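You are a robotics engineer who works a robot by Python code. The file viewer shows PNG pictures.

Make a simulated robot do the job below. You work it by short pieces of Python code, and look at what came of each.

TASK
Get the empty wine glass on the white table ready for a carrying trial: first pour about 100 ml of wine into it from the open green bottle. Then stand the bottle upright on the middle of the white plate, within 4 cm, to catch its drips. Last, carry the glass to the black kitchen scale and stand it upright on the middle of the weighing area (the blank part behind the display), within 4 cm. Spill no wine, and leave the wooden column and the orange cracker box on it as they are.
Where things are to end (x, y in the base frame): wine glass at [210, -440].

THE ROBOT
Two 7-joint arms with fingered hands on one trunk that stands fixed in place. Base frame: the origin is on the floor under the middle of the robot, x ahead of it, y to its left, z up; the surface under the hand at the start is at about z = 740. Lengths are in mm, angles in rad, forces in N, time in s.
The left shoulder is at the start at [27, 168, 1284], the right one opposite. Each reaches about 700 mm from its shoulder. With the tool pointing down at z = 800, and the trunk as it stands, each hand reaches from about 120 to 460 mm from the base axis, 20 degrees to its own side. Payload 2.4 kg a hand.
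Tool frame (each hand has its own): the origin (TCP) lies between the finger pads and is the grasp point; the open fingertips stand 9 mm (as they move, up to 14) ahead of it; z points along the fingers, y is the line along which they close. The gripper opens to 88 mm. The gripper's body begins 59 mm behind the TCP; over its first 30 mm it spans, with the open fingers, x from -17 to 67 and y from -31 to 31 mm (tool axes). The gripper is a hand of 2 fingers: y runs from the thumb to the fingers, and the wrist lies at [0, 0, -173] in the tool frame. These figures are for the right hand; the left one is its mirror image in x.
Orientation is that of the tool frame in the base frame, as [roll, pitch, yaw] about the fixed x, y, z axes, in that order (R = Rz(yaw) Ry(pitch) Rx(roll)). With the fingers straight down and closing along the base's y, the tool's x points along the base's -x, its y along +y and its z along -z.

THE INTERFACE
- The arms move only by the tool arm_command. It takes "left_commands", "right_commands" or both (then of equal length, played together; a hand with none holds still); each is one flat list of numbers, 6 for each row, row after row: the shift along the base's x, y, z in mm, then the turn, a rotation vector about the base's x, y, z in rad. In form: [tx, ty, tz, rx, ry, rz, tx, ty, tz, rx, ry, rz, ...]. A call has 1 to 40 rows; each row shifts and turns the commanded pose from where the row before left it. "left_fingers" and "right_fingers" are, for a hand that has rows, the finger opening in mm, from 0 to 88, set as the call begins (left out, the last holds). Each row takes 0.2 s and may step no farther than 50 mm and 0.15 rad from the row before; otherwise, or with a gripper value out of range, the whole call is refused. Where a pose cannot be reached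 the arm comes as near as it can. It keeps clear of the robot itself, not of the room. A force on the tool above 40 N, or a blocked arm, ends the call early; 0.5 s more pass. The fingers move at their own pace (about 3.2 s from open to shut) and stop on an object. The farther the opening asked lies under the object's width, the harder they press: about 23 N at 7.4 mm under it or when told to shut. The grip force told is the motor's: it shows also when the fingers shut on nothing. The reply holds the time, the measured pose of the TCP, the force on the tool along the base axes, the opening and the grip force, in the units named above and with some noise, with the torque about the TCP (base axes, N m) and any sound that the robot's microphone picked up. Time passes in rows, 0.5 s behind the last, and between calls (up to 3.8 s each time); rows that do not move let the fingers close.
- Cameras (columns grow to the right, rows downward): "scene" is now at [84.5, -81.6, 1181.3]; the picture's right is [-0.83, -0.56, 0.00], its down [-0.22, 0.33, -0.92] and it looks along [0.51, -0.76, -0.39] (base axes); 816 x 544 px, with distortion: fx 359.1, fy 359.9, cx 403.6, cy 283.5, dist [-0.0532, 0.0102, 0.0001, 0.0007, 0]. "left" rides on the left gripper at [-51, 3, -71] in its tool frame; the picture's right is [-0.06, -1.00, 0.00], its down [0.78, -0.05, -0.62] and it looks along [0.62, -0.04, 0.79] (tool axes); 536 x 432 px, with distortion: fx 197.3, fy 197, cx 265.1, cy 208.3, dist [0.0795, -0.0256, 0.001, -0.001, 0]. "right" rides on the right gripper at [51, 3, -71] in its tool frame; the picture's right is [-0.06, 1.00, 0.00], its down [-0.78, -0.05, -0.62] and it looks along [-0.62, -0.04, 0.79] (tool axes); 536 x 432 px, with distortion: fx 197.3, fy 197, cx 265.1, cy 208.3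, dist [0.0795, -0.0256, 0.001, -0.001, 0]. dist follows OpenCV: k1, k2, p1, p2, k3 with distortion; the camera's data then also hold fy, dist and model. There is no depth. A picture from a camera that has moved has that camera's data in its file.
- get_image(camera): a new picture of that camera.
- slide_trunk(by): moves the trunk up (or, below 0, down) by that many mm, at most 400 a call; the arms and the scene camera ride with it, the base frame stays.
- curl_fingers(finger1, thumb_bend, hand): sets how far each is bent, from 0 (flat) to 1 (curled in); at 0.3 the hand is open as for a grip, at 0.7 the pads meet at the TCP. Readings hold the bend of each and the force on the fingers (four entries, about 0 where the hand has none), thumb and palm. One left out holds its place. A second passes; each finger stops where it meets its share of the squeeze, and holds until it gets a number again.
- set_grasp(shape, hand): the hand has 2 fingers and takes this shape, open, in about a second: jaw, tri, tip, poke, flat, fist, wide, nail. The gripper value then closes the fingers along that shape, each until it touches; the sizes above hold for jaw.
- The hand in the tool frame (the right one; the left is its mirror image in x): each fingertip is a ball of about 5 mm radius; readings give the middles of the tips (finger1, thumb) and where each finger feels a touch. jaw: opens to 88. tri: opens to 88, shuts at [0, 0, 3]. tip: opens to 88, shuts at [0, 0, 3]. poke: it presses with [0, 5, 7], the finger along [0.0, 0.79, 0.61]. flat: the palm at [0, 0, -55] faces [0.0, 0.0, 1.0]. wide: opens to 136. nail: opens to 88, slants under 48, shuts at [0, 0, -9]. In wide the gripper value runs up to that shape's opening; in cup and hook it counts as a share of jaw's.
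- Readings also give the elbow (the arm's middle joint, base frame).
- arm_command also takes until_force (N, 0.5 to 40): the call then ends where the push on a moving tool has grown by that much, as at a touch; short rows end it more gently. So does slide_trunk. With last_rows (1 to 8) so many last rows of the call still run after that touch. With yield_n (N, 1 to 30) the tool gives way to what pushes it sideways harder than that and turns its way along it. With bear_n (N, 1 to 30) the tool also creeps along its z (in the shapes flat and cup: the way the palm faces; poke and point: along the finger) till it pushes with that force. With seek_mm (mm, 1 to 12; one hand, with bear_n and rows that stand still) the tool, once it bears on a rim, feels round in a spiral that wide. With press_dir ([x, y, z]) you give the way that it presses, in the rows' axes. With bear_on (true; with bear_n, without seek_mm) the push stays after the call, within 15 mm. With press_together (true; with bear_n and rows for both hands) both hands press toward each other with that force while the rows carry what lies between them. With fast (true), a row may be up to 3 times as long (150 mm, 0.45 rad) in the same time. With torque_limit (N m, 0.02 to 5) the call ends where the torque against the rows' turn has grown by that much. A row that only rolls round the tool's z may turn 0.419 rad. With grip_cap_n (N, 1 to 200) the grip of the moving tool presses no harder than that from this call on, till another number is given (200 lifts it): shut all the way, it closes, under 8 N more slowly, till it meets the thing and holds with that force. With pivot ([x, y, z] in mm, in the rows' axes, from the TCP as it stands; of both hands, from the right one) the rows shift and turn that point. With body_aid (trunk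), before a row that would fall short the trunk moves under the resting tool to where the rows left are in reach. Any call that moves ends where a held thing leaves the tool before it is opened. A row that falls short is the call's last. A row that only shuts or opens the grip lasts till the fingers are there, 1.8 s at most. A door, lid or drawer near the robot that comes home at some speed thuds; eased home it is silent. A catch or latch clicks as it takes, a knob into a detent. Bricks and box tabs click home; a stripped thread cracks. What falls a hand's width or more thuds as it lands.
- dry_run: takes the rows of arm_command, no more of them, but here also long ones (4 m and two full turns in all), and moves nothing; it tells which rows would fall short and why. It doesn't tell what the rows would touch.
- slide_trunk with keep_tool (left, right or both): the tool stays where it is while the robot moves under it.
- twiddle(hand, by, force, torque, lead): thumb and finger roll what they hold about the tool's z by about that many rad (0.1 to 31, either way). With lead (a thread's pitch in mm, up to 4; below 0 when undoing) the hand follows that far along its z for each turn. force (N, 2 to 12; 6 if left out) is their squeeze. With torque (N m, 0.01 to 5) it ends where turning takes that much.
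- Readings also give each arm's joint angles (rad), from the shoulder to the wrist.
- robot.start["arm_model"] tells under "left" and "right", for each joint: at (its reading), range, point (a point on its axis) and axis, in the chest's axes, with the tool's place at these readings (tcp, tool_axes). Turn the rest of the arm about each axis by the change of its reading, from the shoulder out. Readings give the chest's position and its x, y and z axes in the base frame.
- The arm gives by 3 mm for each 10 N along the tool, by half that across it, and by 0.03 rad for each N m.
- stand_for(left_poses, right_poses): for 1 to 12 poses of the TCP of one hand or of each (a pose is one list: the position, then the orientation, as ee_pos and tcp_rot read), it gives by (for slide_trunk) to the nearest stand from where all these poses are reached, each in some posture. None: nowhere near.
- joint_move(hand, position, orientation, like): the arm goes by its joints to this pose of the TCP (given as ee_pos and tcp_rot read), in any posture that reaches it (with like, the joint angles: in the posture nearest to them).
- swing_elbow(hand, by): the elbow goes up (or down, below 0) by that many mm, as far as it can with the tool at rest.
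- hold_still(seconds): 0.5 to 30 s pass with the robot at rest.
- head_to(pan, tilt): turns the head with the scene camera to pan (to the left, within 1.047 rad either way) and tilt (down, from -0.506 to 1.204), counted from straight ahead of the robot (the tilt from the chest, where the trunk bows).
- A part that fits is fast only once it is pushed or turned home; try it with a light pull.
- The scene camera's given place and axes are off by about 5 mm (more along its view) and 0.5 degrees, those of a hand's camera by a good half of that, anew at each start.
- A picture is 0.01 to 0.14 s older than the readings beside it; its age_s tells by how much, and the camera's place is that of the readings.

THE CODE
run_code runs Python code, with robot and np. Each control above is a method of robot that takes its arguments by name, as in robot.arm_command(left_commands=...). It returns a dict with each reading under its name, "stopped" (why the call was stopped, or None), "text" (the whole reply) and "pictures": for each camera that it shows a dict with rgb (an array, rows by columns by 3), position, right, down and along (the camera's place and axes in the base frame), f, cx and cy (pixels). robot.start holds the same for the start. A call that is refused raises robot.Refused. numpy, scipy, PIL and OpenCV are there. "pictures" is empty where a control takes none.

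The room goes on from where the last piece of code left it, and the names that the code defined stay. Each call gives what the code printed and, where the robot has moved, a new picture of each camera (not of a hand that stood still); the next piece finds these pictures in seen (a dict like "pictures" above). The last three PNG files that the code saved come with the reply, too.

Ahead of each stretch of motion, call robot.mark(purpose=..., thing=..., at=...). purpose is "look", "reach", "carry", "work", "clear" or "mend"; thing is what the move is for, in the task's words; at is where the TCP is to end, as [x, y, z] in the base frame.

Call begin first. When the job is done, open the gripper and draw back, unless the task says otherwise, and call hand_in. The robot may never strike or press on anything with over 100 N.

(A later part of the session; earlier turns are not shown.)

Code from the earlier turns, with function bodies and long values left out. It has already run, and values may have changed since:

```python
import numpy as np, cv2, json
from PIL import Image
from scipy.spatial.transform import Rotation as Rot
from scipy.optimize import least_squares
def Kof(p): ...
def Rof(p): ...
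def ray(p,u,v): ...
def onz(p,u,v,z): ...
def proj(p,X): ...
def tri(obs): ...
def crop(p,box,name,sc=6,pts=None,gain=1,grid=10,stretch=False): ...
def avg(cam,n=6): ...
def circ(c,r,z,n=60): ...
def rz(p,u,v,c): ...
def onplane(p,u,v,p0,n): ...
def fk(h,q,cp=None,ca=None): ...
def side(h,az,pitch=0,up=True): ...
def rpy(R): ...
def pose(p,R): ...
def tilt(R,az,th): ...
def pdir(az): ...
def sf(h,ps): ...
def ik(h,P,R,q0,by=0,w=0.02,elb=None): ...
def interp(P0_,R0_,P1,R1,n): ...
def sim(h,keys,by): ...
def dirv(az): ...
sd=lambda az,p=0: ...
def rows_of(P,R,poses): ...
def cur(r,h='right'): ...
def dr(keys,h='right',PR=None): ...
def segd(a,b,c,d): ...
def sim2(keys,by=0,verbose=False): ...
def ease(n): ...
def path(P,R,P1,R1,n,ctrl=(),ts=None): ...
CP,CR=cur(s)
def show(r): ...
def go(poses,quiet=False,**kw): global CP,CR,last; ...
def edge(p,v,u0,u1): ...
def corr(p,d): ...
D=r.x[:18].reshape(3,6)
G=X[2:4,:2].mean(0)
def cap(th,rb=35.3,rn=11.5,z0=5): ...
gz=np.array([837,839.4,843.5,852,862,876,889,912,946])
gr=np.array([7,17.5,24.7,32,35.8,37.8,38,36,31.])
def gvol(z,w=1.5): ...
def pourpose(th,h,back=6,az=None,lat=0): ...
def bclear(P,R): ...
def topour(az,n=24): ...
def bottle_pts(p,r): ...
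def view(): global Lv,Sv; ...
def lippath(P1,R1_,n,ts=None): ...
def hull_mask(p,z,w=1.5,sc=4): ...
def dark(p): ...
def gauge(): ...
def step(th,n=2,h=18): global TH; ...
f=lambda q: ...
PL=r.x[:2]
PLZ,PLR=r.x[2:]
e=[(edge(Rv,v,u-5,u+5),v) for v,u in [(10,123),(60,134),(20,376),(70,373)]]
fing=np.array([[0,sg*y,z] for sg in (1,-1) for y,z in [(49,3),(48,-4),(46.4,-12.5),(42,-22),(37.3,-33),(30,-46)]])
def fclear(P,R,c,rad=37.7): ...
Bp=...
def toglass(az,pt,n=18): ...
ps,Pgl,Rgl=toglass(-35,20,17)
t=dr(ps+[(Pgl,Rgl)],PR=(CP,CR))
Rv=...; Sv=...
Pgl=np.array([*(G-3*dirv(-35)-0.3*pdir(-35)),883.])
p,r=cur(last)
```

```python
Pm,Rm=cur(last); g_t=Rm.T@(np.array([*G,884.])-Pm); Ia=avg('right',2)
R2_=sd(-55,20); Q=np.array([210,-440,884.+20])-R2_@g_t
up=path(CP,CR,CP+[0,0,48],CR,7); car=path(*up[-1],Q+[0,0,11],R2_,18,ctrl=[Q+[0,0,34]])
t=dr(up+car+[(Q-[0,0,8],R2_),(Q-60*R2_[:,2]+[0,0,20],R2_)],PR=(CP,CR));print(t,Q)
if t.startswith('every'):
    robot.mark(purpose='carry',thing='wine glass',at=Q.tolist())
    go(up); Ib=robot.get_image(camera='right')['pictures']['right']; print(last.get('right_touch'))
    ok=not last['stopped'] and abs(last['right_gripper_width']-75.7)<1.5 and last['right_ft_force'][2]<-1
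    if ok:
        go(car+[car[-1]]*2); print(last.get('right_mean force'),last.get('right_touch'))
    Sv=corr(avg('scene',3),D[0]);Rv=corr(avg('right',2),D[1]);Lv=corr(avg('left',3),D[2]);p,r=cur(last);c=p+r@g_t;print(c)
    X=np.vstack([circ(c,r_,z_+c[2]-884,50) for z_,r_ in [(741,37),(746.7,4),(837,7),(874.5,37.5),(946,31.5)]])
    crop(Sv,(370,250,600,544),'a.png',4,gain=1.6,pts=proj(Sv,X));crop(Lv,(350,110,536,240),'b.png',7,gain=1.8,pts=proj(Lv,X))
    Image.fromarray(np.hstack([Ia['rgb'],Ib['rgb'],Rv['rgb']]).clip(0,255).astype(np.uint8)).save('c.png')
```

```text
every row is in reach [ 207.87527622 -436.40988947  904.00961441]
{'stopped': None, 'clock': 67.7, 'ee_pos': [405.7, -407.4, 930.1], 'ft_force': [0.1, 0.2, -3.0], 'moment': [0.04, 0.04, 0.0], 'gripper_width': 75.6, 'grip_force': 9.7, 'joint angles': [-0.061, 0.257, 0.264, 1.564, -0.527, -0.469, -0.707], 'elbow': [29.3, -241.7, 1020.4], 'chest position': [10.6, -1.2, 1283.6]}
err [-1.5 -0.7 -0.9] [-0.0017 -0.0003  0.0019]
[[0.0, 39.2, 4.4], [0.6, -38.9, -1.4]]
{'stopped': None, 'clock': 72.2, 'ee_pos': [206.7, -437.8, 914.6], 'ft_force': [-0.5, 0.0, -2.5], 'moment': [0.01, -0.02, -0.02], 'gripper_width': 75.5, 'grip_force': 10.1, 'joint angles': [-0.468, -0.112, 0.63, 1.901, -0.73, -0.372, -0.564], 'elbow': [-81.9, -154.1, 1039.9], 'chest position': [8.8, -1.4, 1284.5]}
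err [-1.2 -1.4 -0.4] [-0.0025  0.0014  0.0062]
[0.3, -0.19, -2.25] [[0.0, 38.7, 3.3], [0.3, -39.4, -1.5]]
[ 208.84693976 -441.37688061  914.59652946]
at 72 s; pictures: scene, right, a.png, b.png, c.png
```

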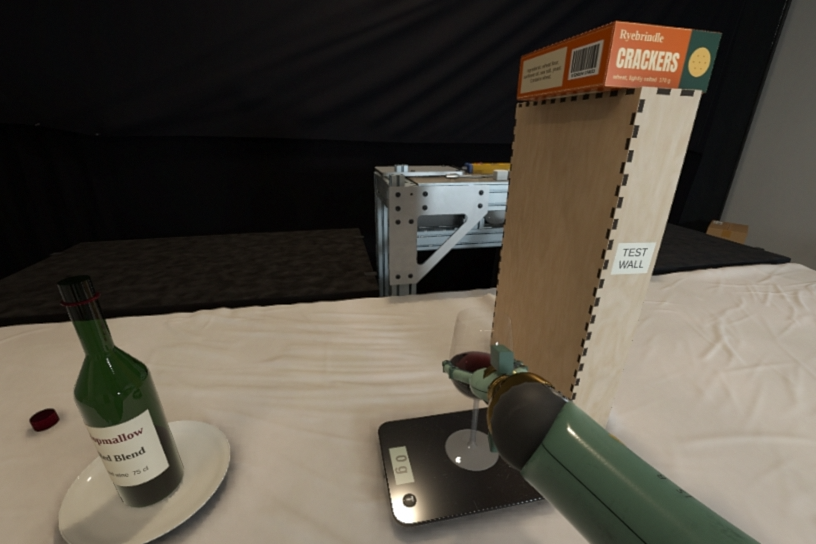

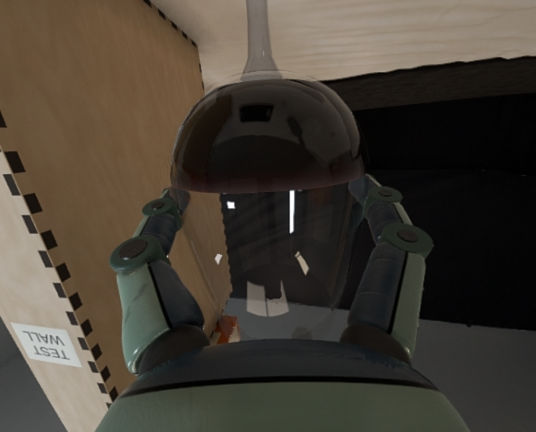

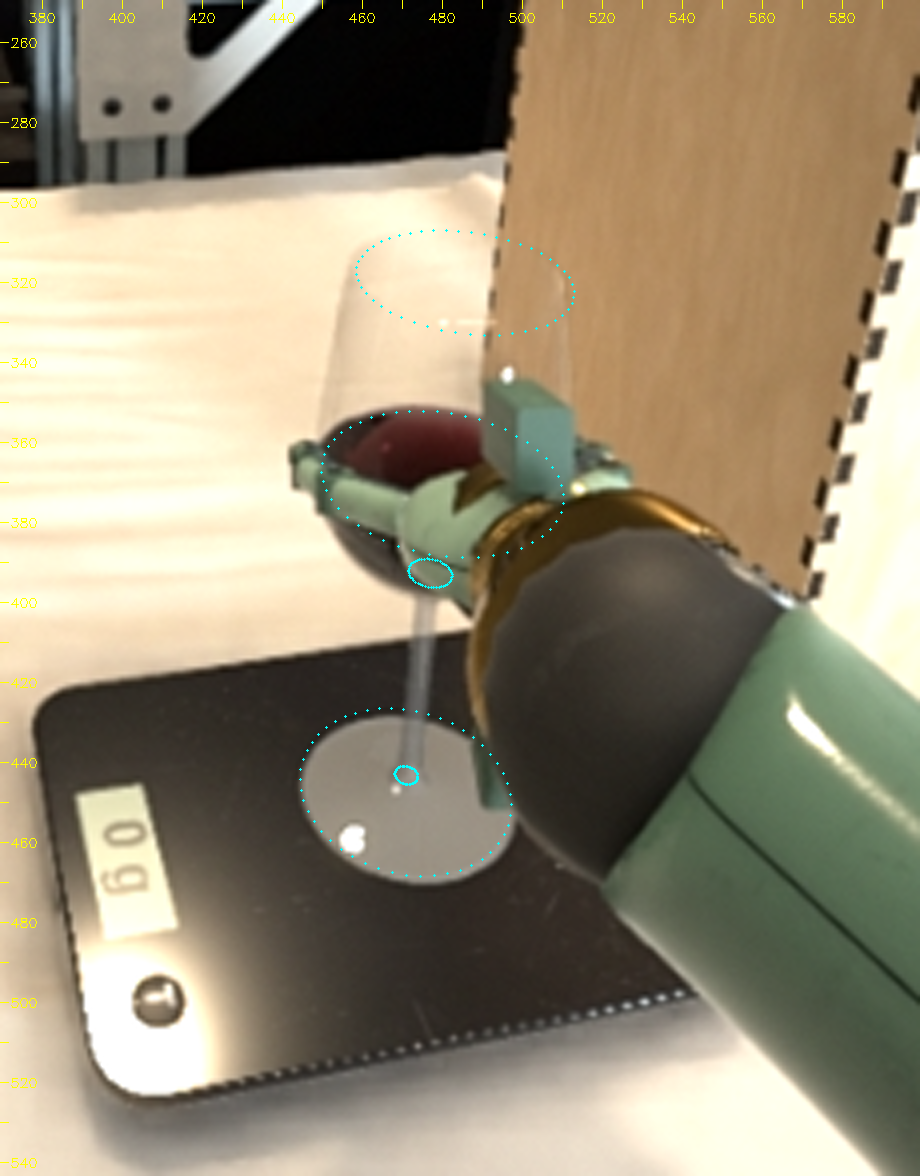

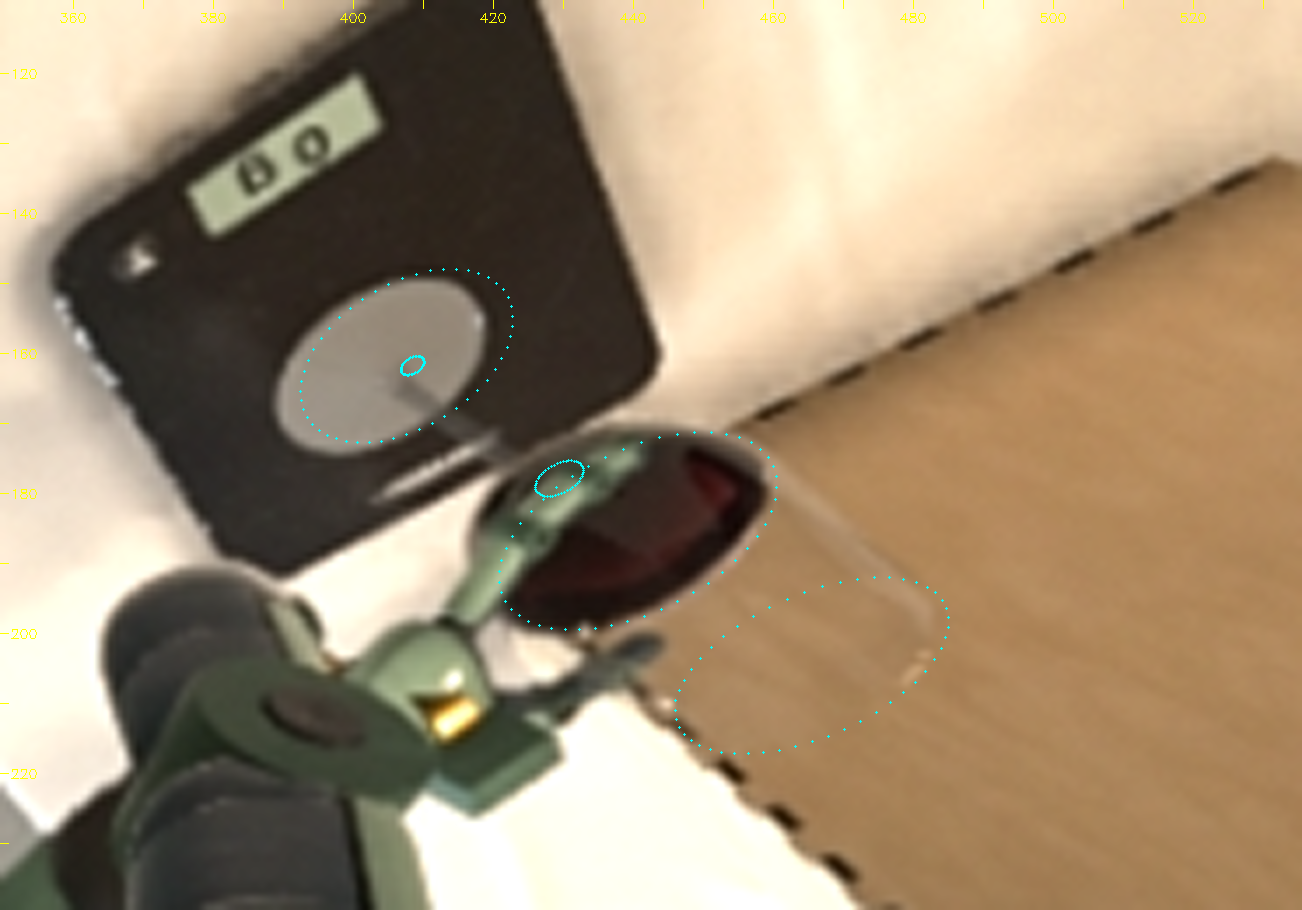

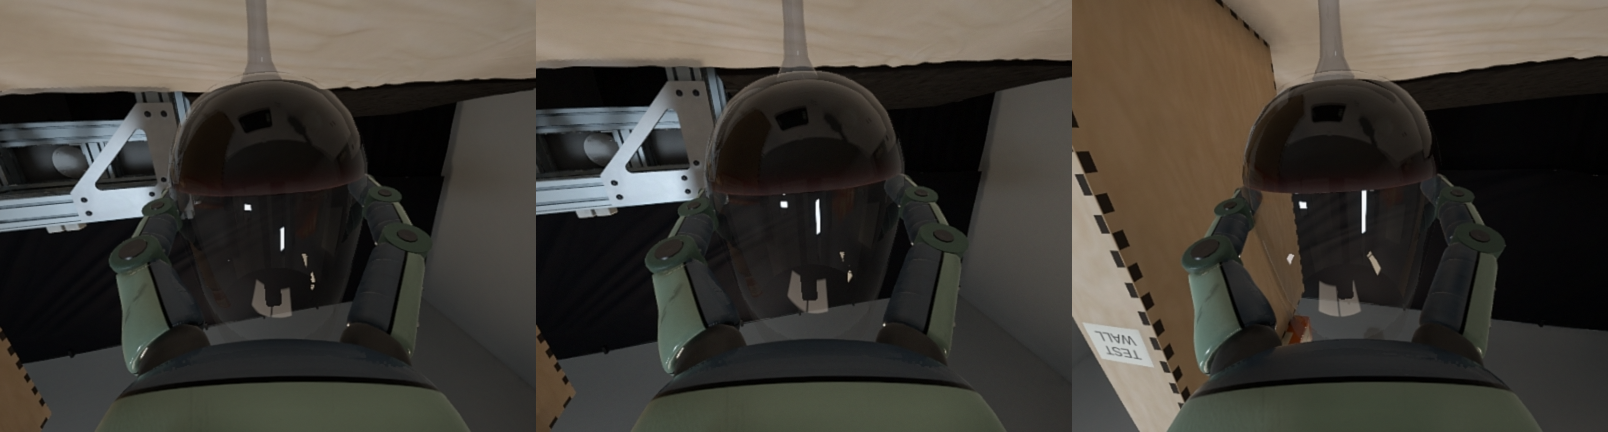

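```python
dz=np.cumsum([2,2.5,2]+[1.1]*12)
go([(CP+[1*min(1,z/6),0,-z],CR) for z in dz],until_force=2.6); print(last.get('right_touch'))
Sv=corr(avg('scene',2),D[0]);crop(Sv,(370,380,560,544),'a.png',5,gain=1.4)
```

```text
{'stopped': "stopped in row 11 (right hand): the force on the tool changed by as much as was asked; the commanded pose now lies on the row's line, as far along as the tool got", 'clock': 74.8, 'ee_pos': [206.9, -436.9, 903.5], 'ft_force': [-0.4, -0.4, -0.8], 'moment': [0.01, -0.01, 0.01], 'gripper_width': 75.5, 'grip_force': 10.2, 'joint angles': [-0.431, -0.136, 0.658, 1.841, -0.777, -0.316, -0.546], 'elbow': [-71.2, -148.8, 1032.4], 'chest position': [8.7, -1.1, 1284.5]}
err [0. 0. 0.] [0. 0. 0.]
[[-0.3, 39.0, 4.1], [-0.1, -39.6, -1.0]]
at 75 s; pictures: scene, right, a.png
```

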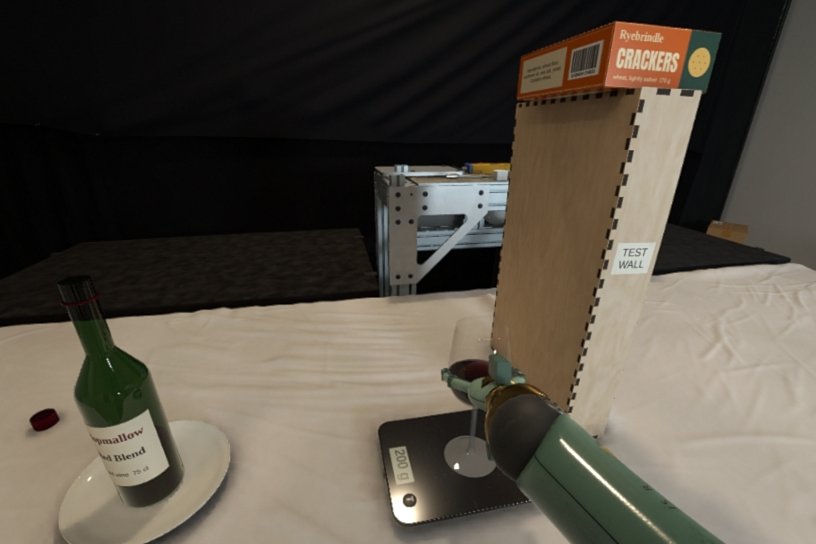

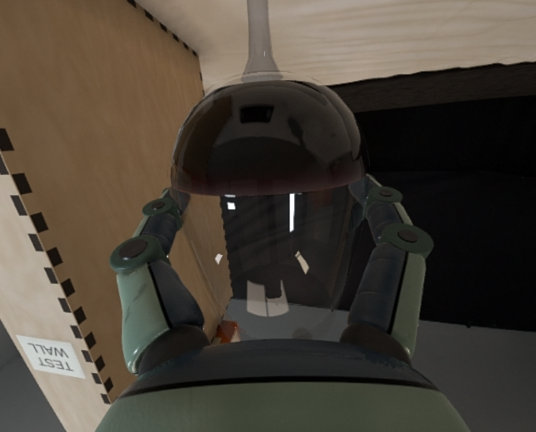

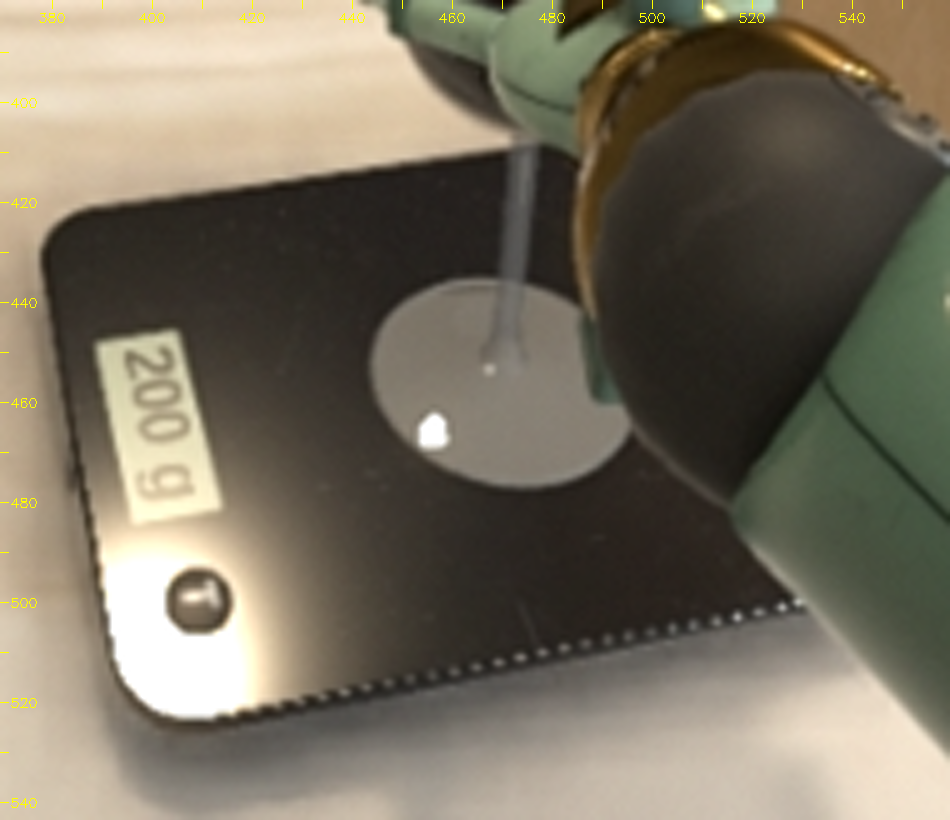

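```python
for back,upz in [(100,45),(85,50),(70,70)]:
    E=CP-back*CR[:,2]+[0,0,upz]-0.8*CR[:,1]
    ps=path(CP,CR,E,CR,10,ctrl=[CP-60*CR[:,2]+[0,0,5]-0.8*CR[:,1]])
    t=dr(ps,PR=(CP,CR));print(back,t)
    if t.startswith('every'): break
if t.startswith('every'):
    robot.mark(purpose='clear',thing='wine glass',at=E.tolist())
    go([(CP,CR)]*3,right_fingers=88);print(last['right_finger forces'],last.get('right_touch'))
    if last['right_gripper_width']>86 and max(last['right_finger forces'])<0.5:
        go(ps)
```

```text
100 every row is in reach
{'stopped': None, 'clock': 76.1, 'ee_pos': [206.9, -436.9, 903.6], 'ft_force': [0.0, -0.3, 0.4], 'moment': [0.01, -0.01, -0.04], 'gripper_width': 88.3, 'grip_force': 0.1, 'joint angles': [-0.431, -0.136, 0.658, 1.841, -0.778, -0.316, -0.546], 'elbow': [-71.2, -148.8, 1032.4], 'chest position': [8.8, -1.0, 1284.6]}
err [0.  0.  0.1] [-0.0006  0.0008 -0.0008]
[0.2, 0.1, 0.0, 0.0, 0.0, 0.2] None
{'stopped': None, 'clock': 78.6, 'ee_pos': [153.3, -359.7, 983.4], 'ft_force': [-0.4, -0.1, 0.6], 'moment': [0.0, -0.03, 0.01], 'gripper_width': 88.3, 'grip_force': 0.0, 'joint angles': [-0.853, -0.22, 0.394, 2.353, -0.906, -0.559, -0.379], 'elbow': [-160.0, -121.5, 1093.3], 'chest position': [8.3, -0.8, 1284.5]}
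err [1.4 0.9 0.8] [-0.0006  0.0008 -0.0008]
at 79 s; pictures: scene, right
```

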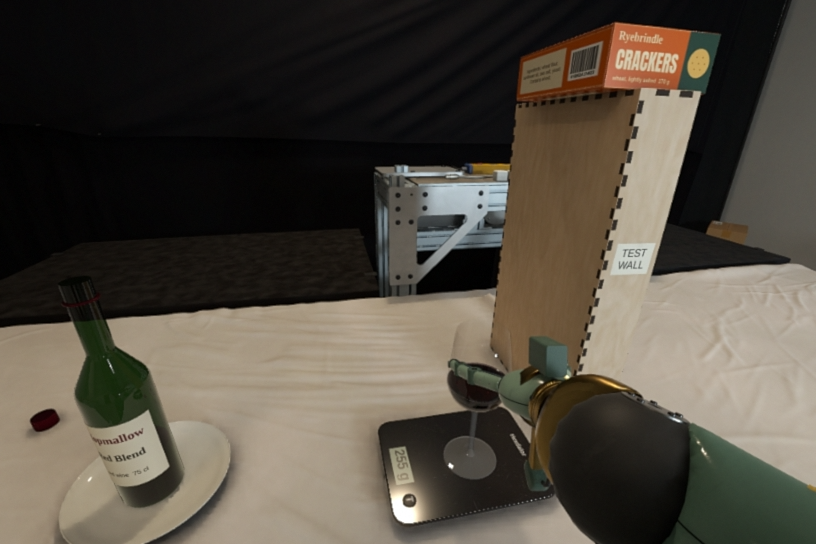

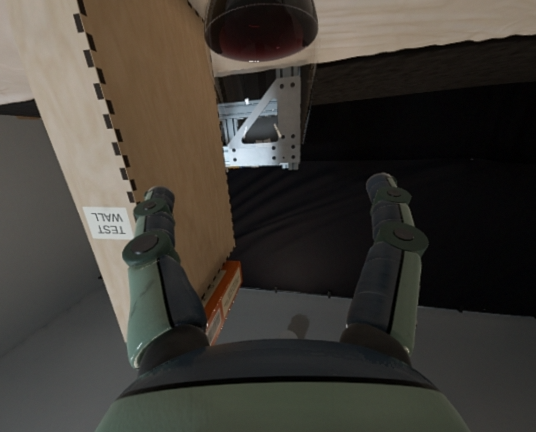

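```python
Sv=corr(avg('scene',4),D[0])
print('glass foot',onz(Sv,470,457,761).round(),'bottle ring',onz(Sv,82.5,301,1023.8).round(),'plate',PL.round())
X=np.vstack([circ([210,-440],37,761),circ(PL,37.5,746),circ(PL,PLR,PLZ),circ(PL,13.5,1044)])
crop(Sv,(20,260,580,544),'a.png',3,gain=1.3,pts=proj(Sv,X),grid=0)
```

```text
glass foot [ 205. -433.  761.] bottle ring [ 533. -159. 1024.] plate [ 544. -161.]
at 79 s; pictures: a.png
```

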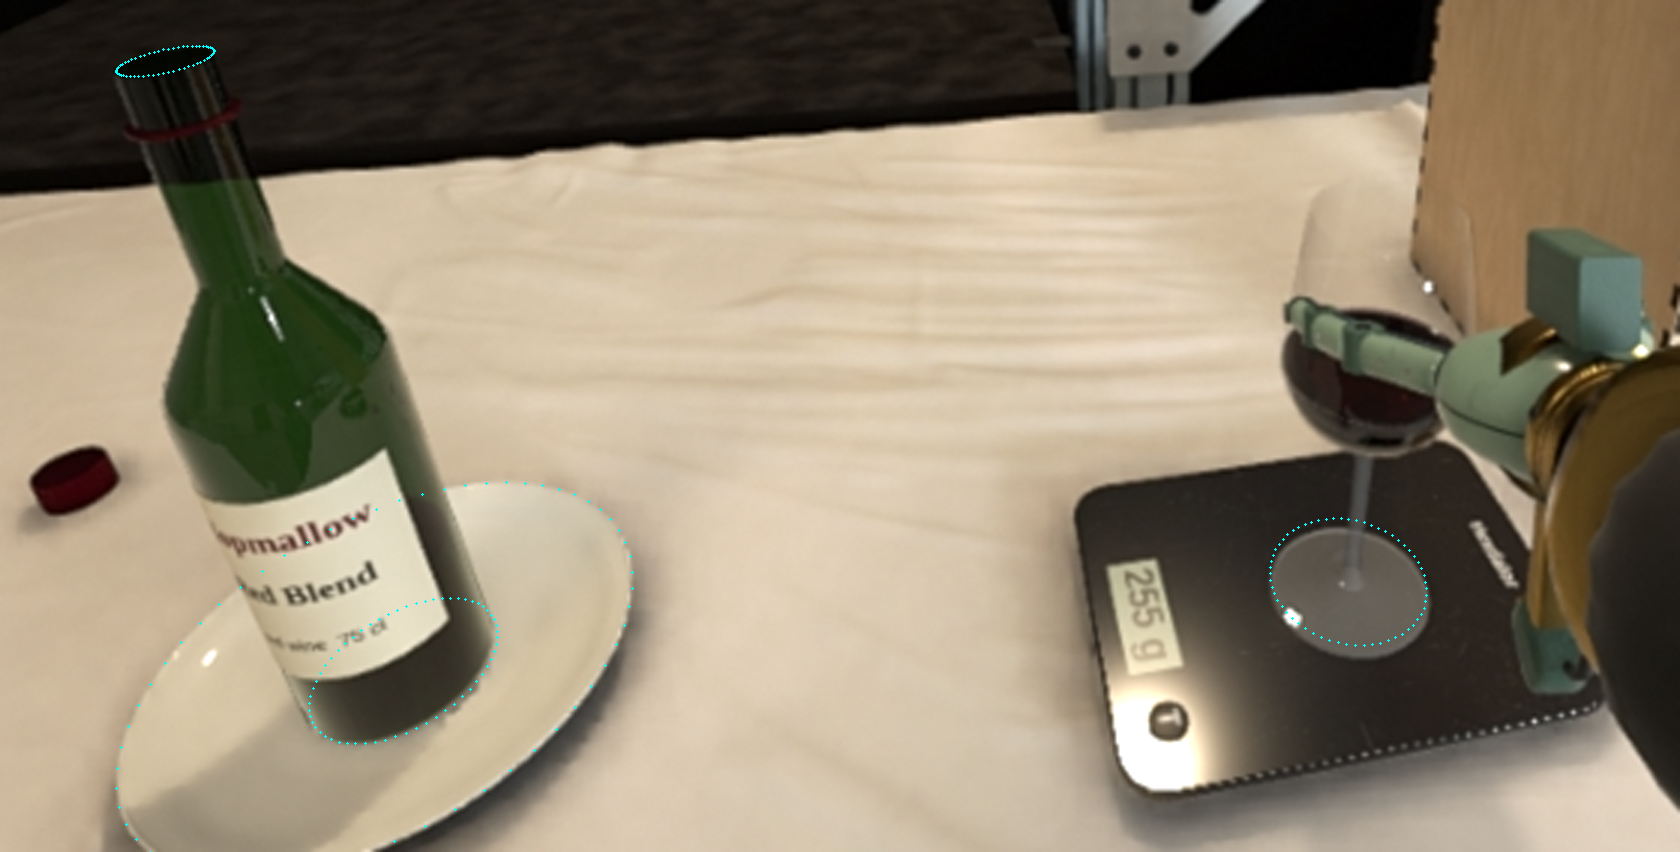

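Request:
hand_in()

```text
Handed in.
```

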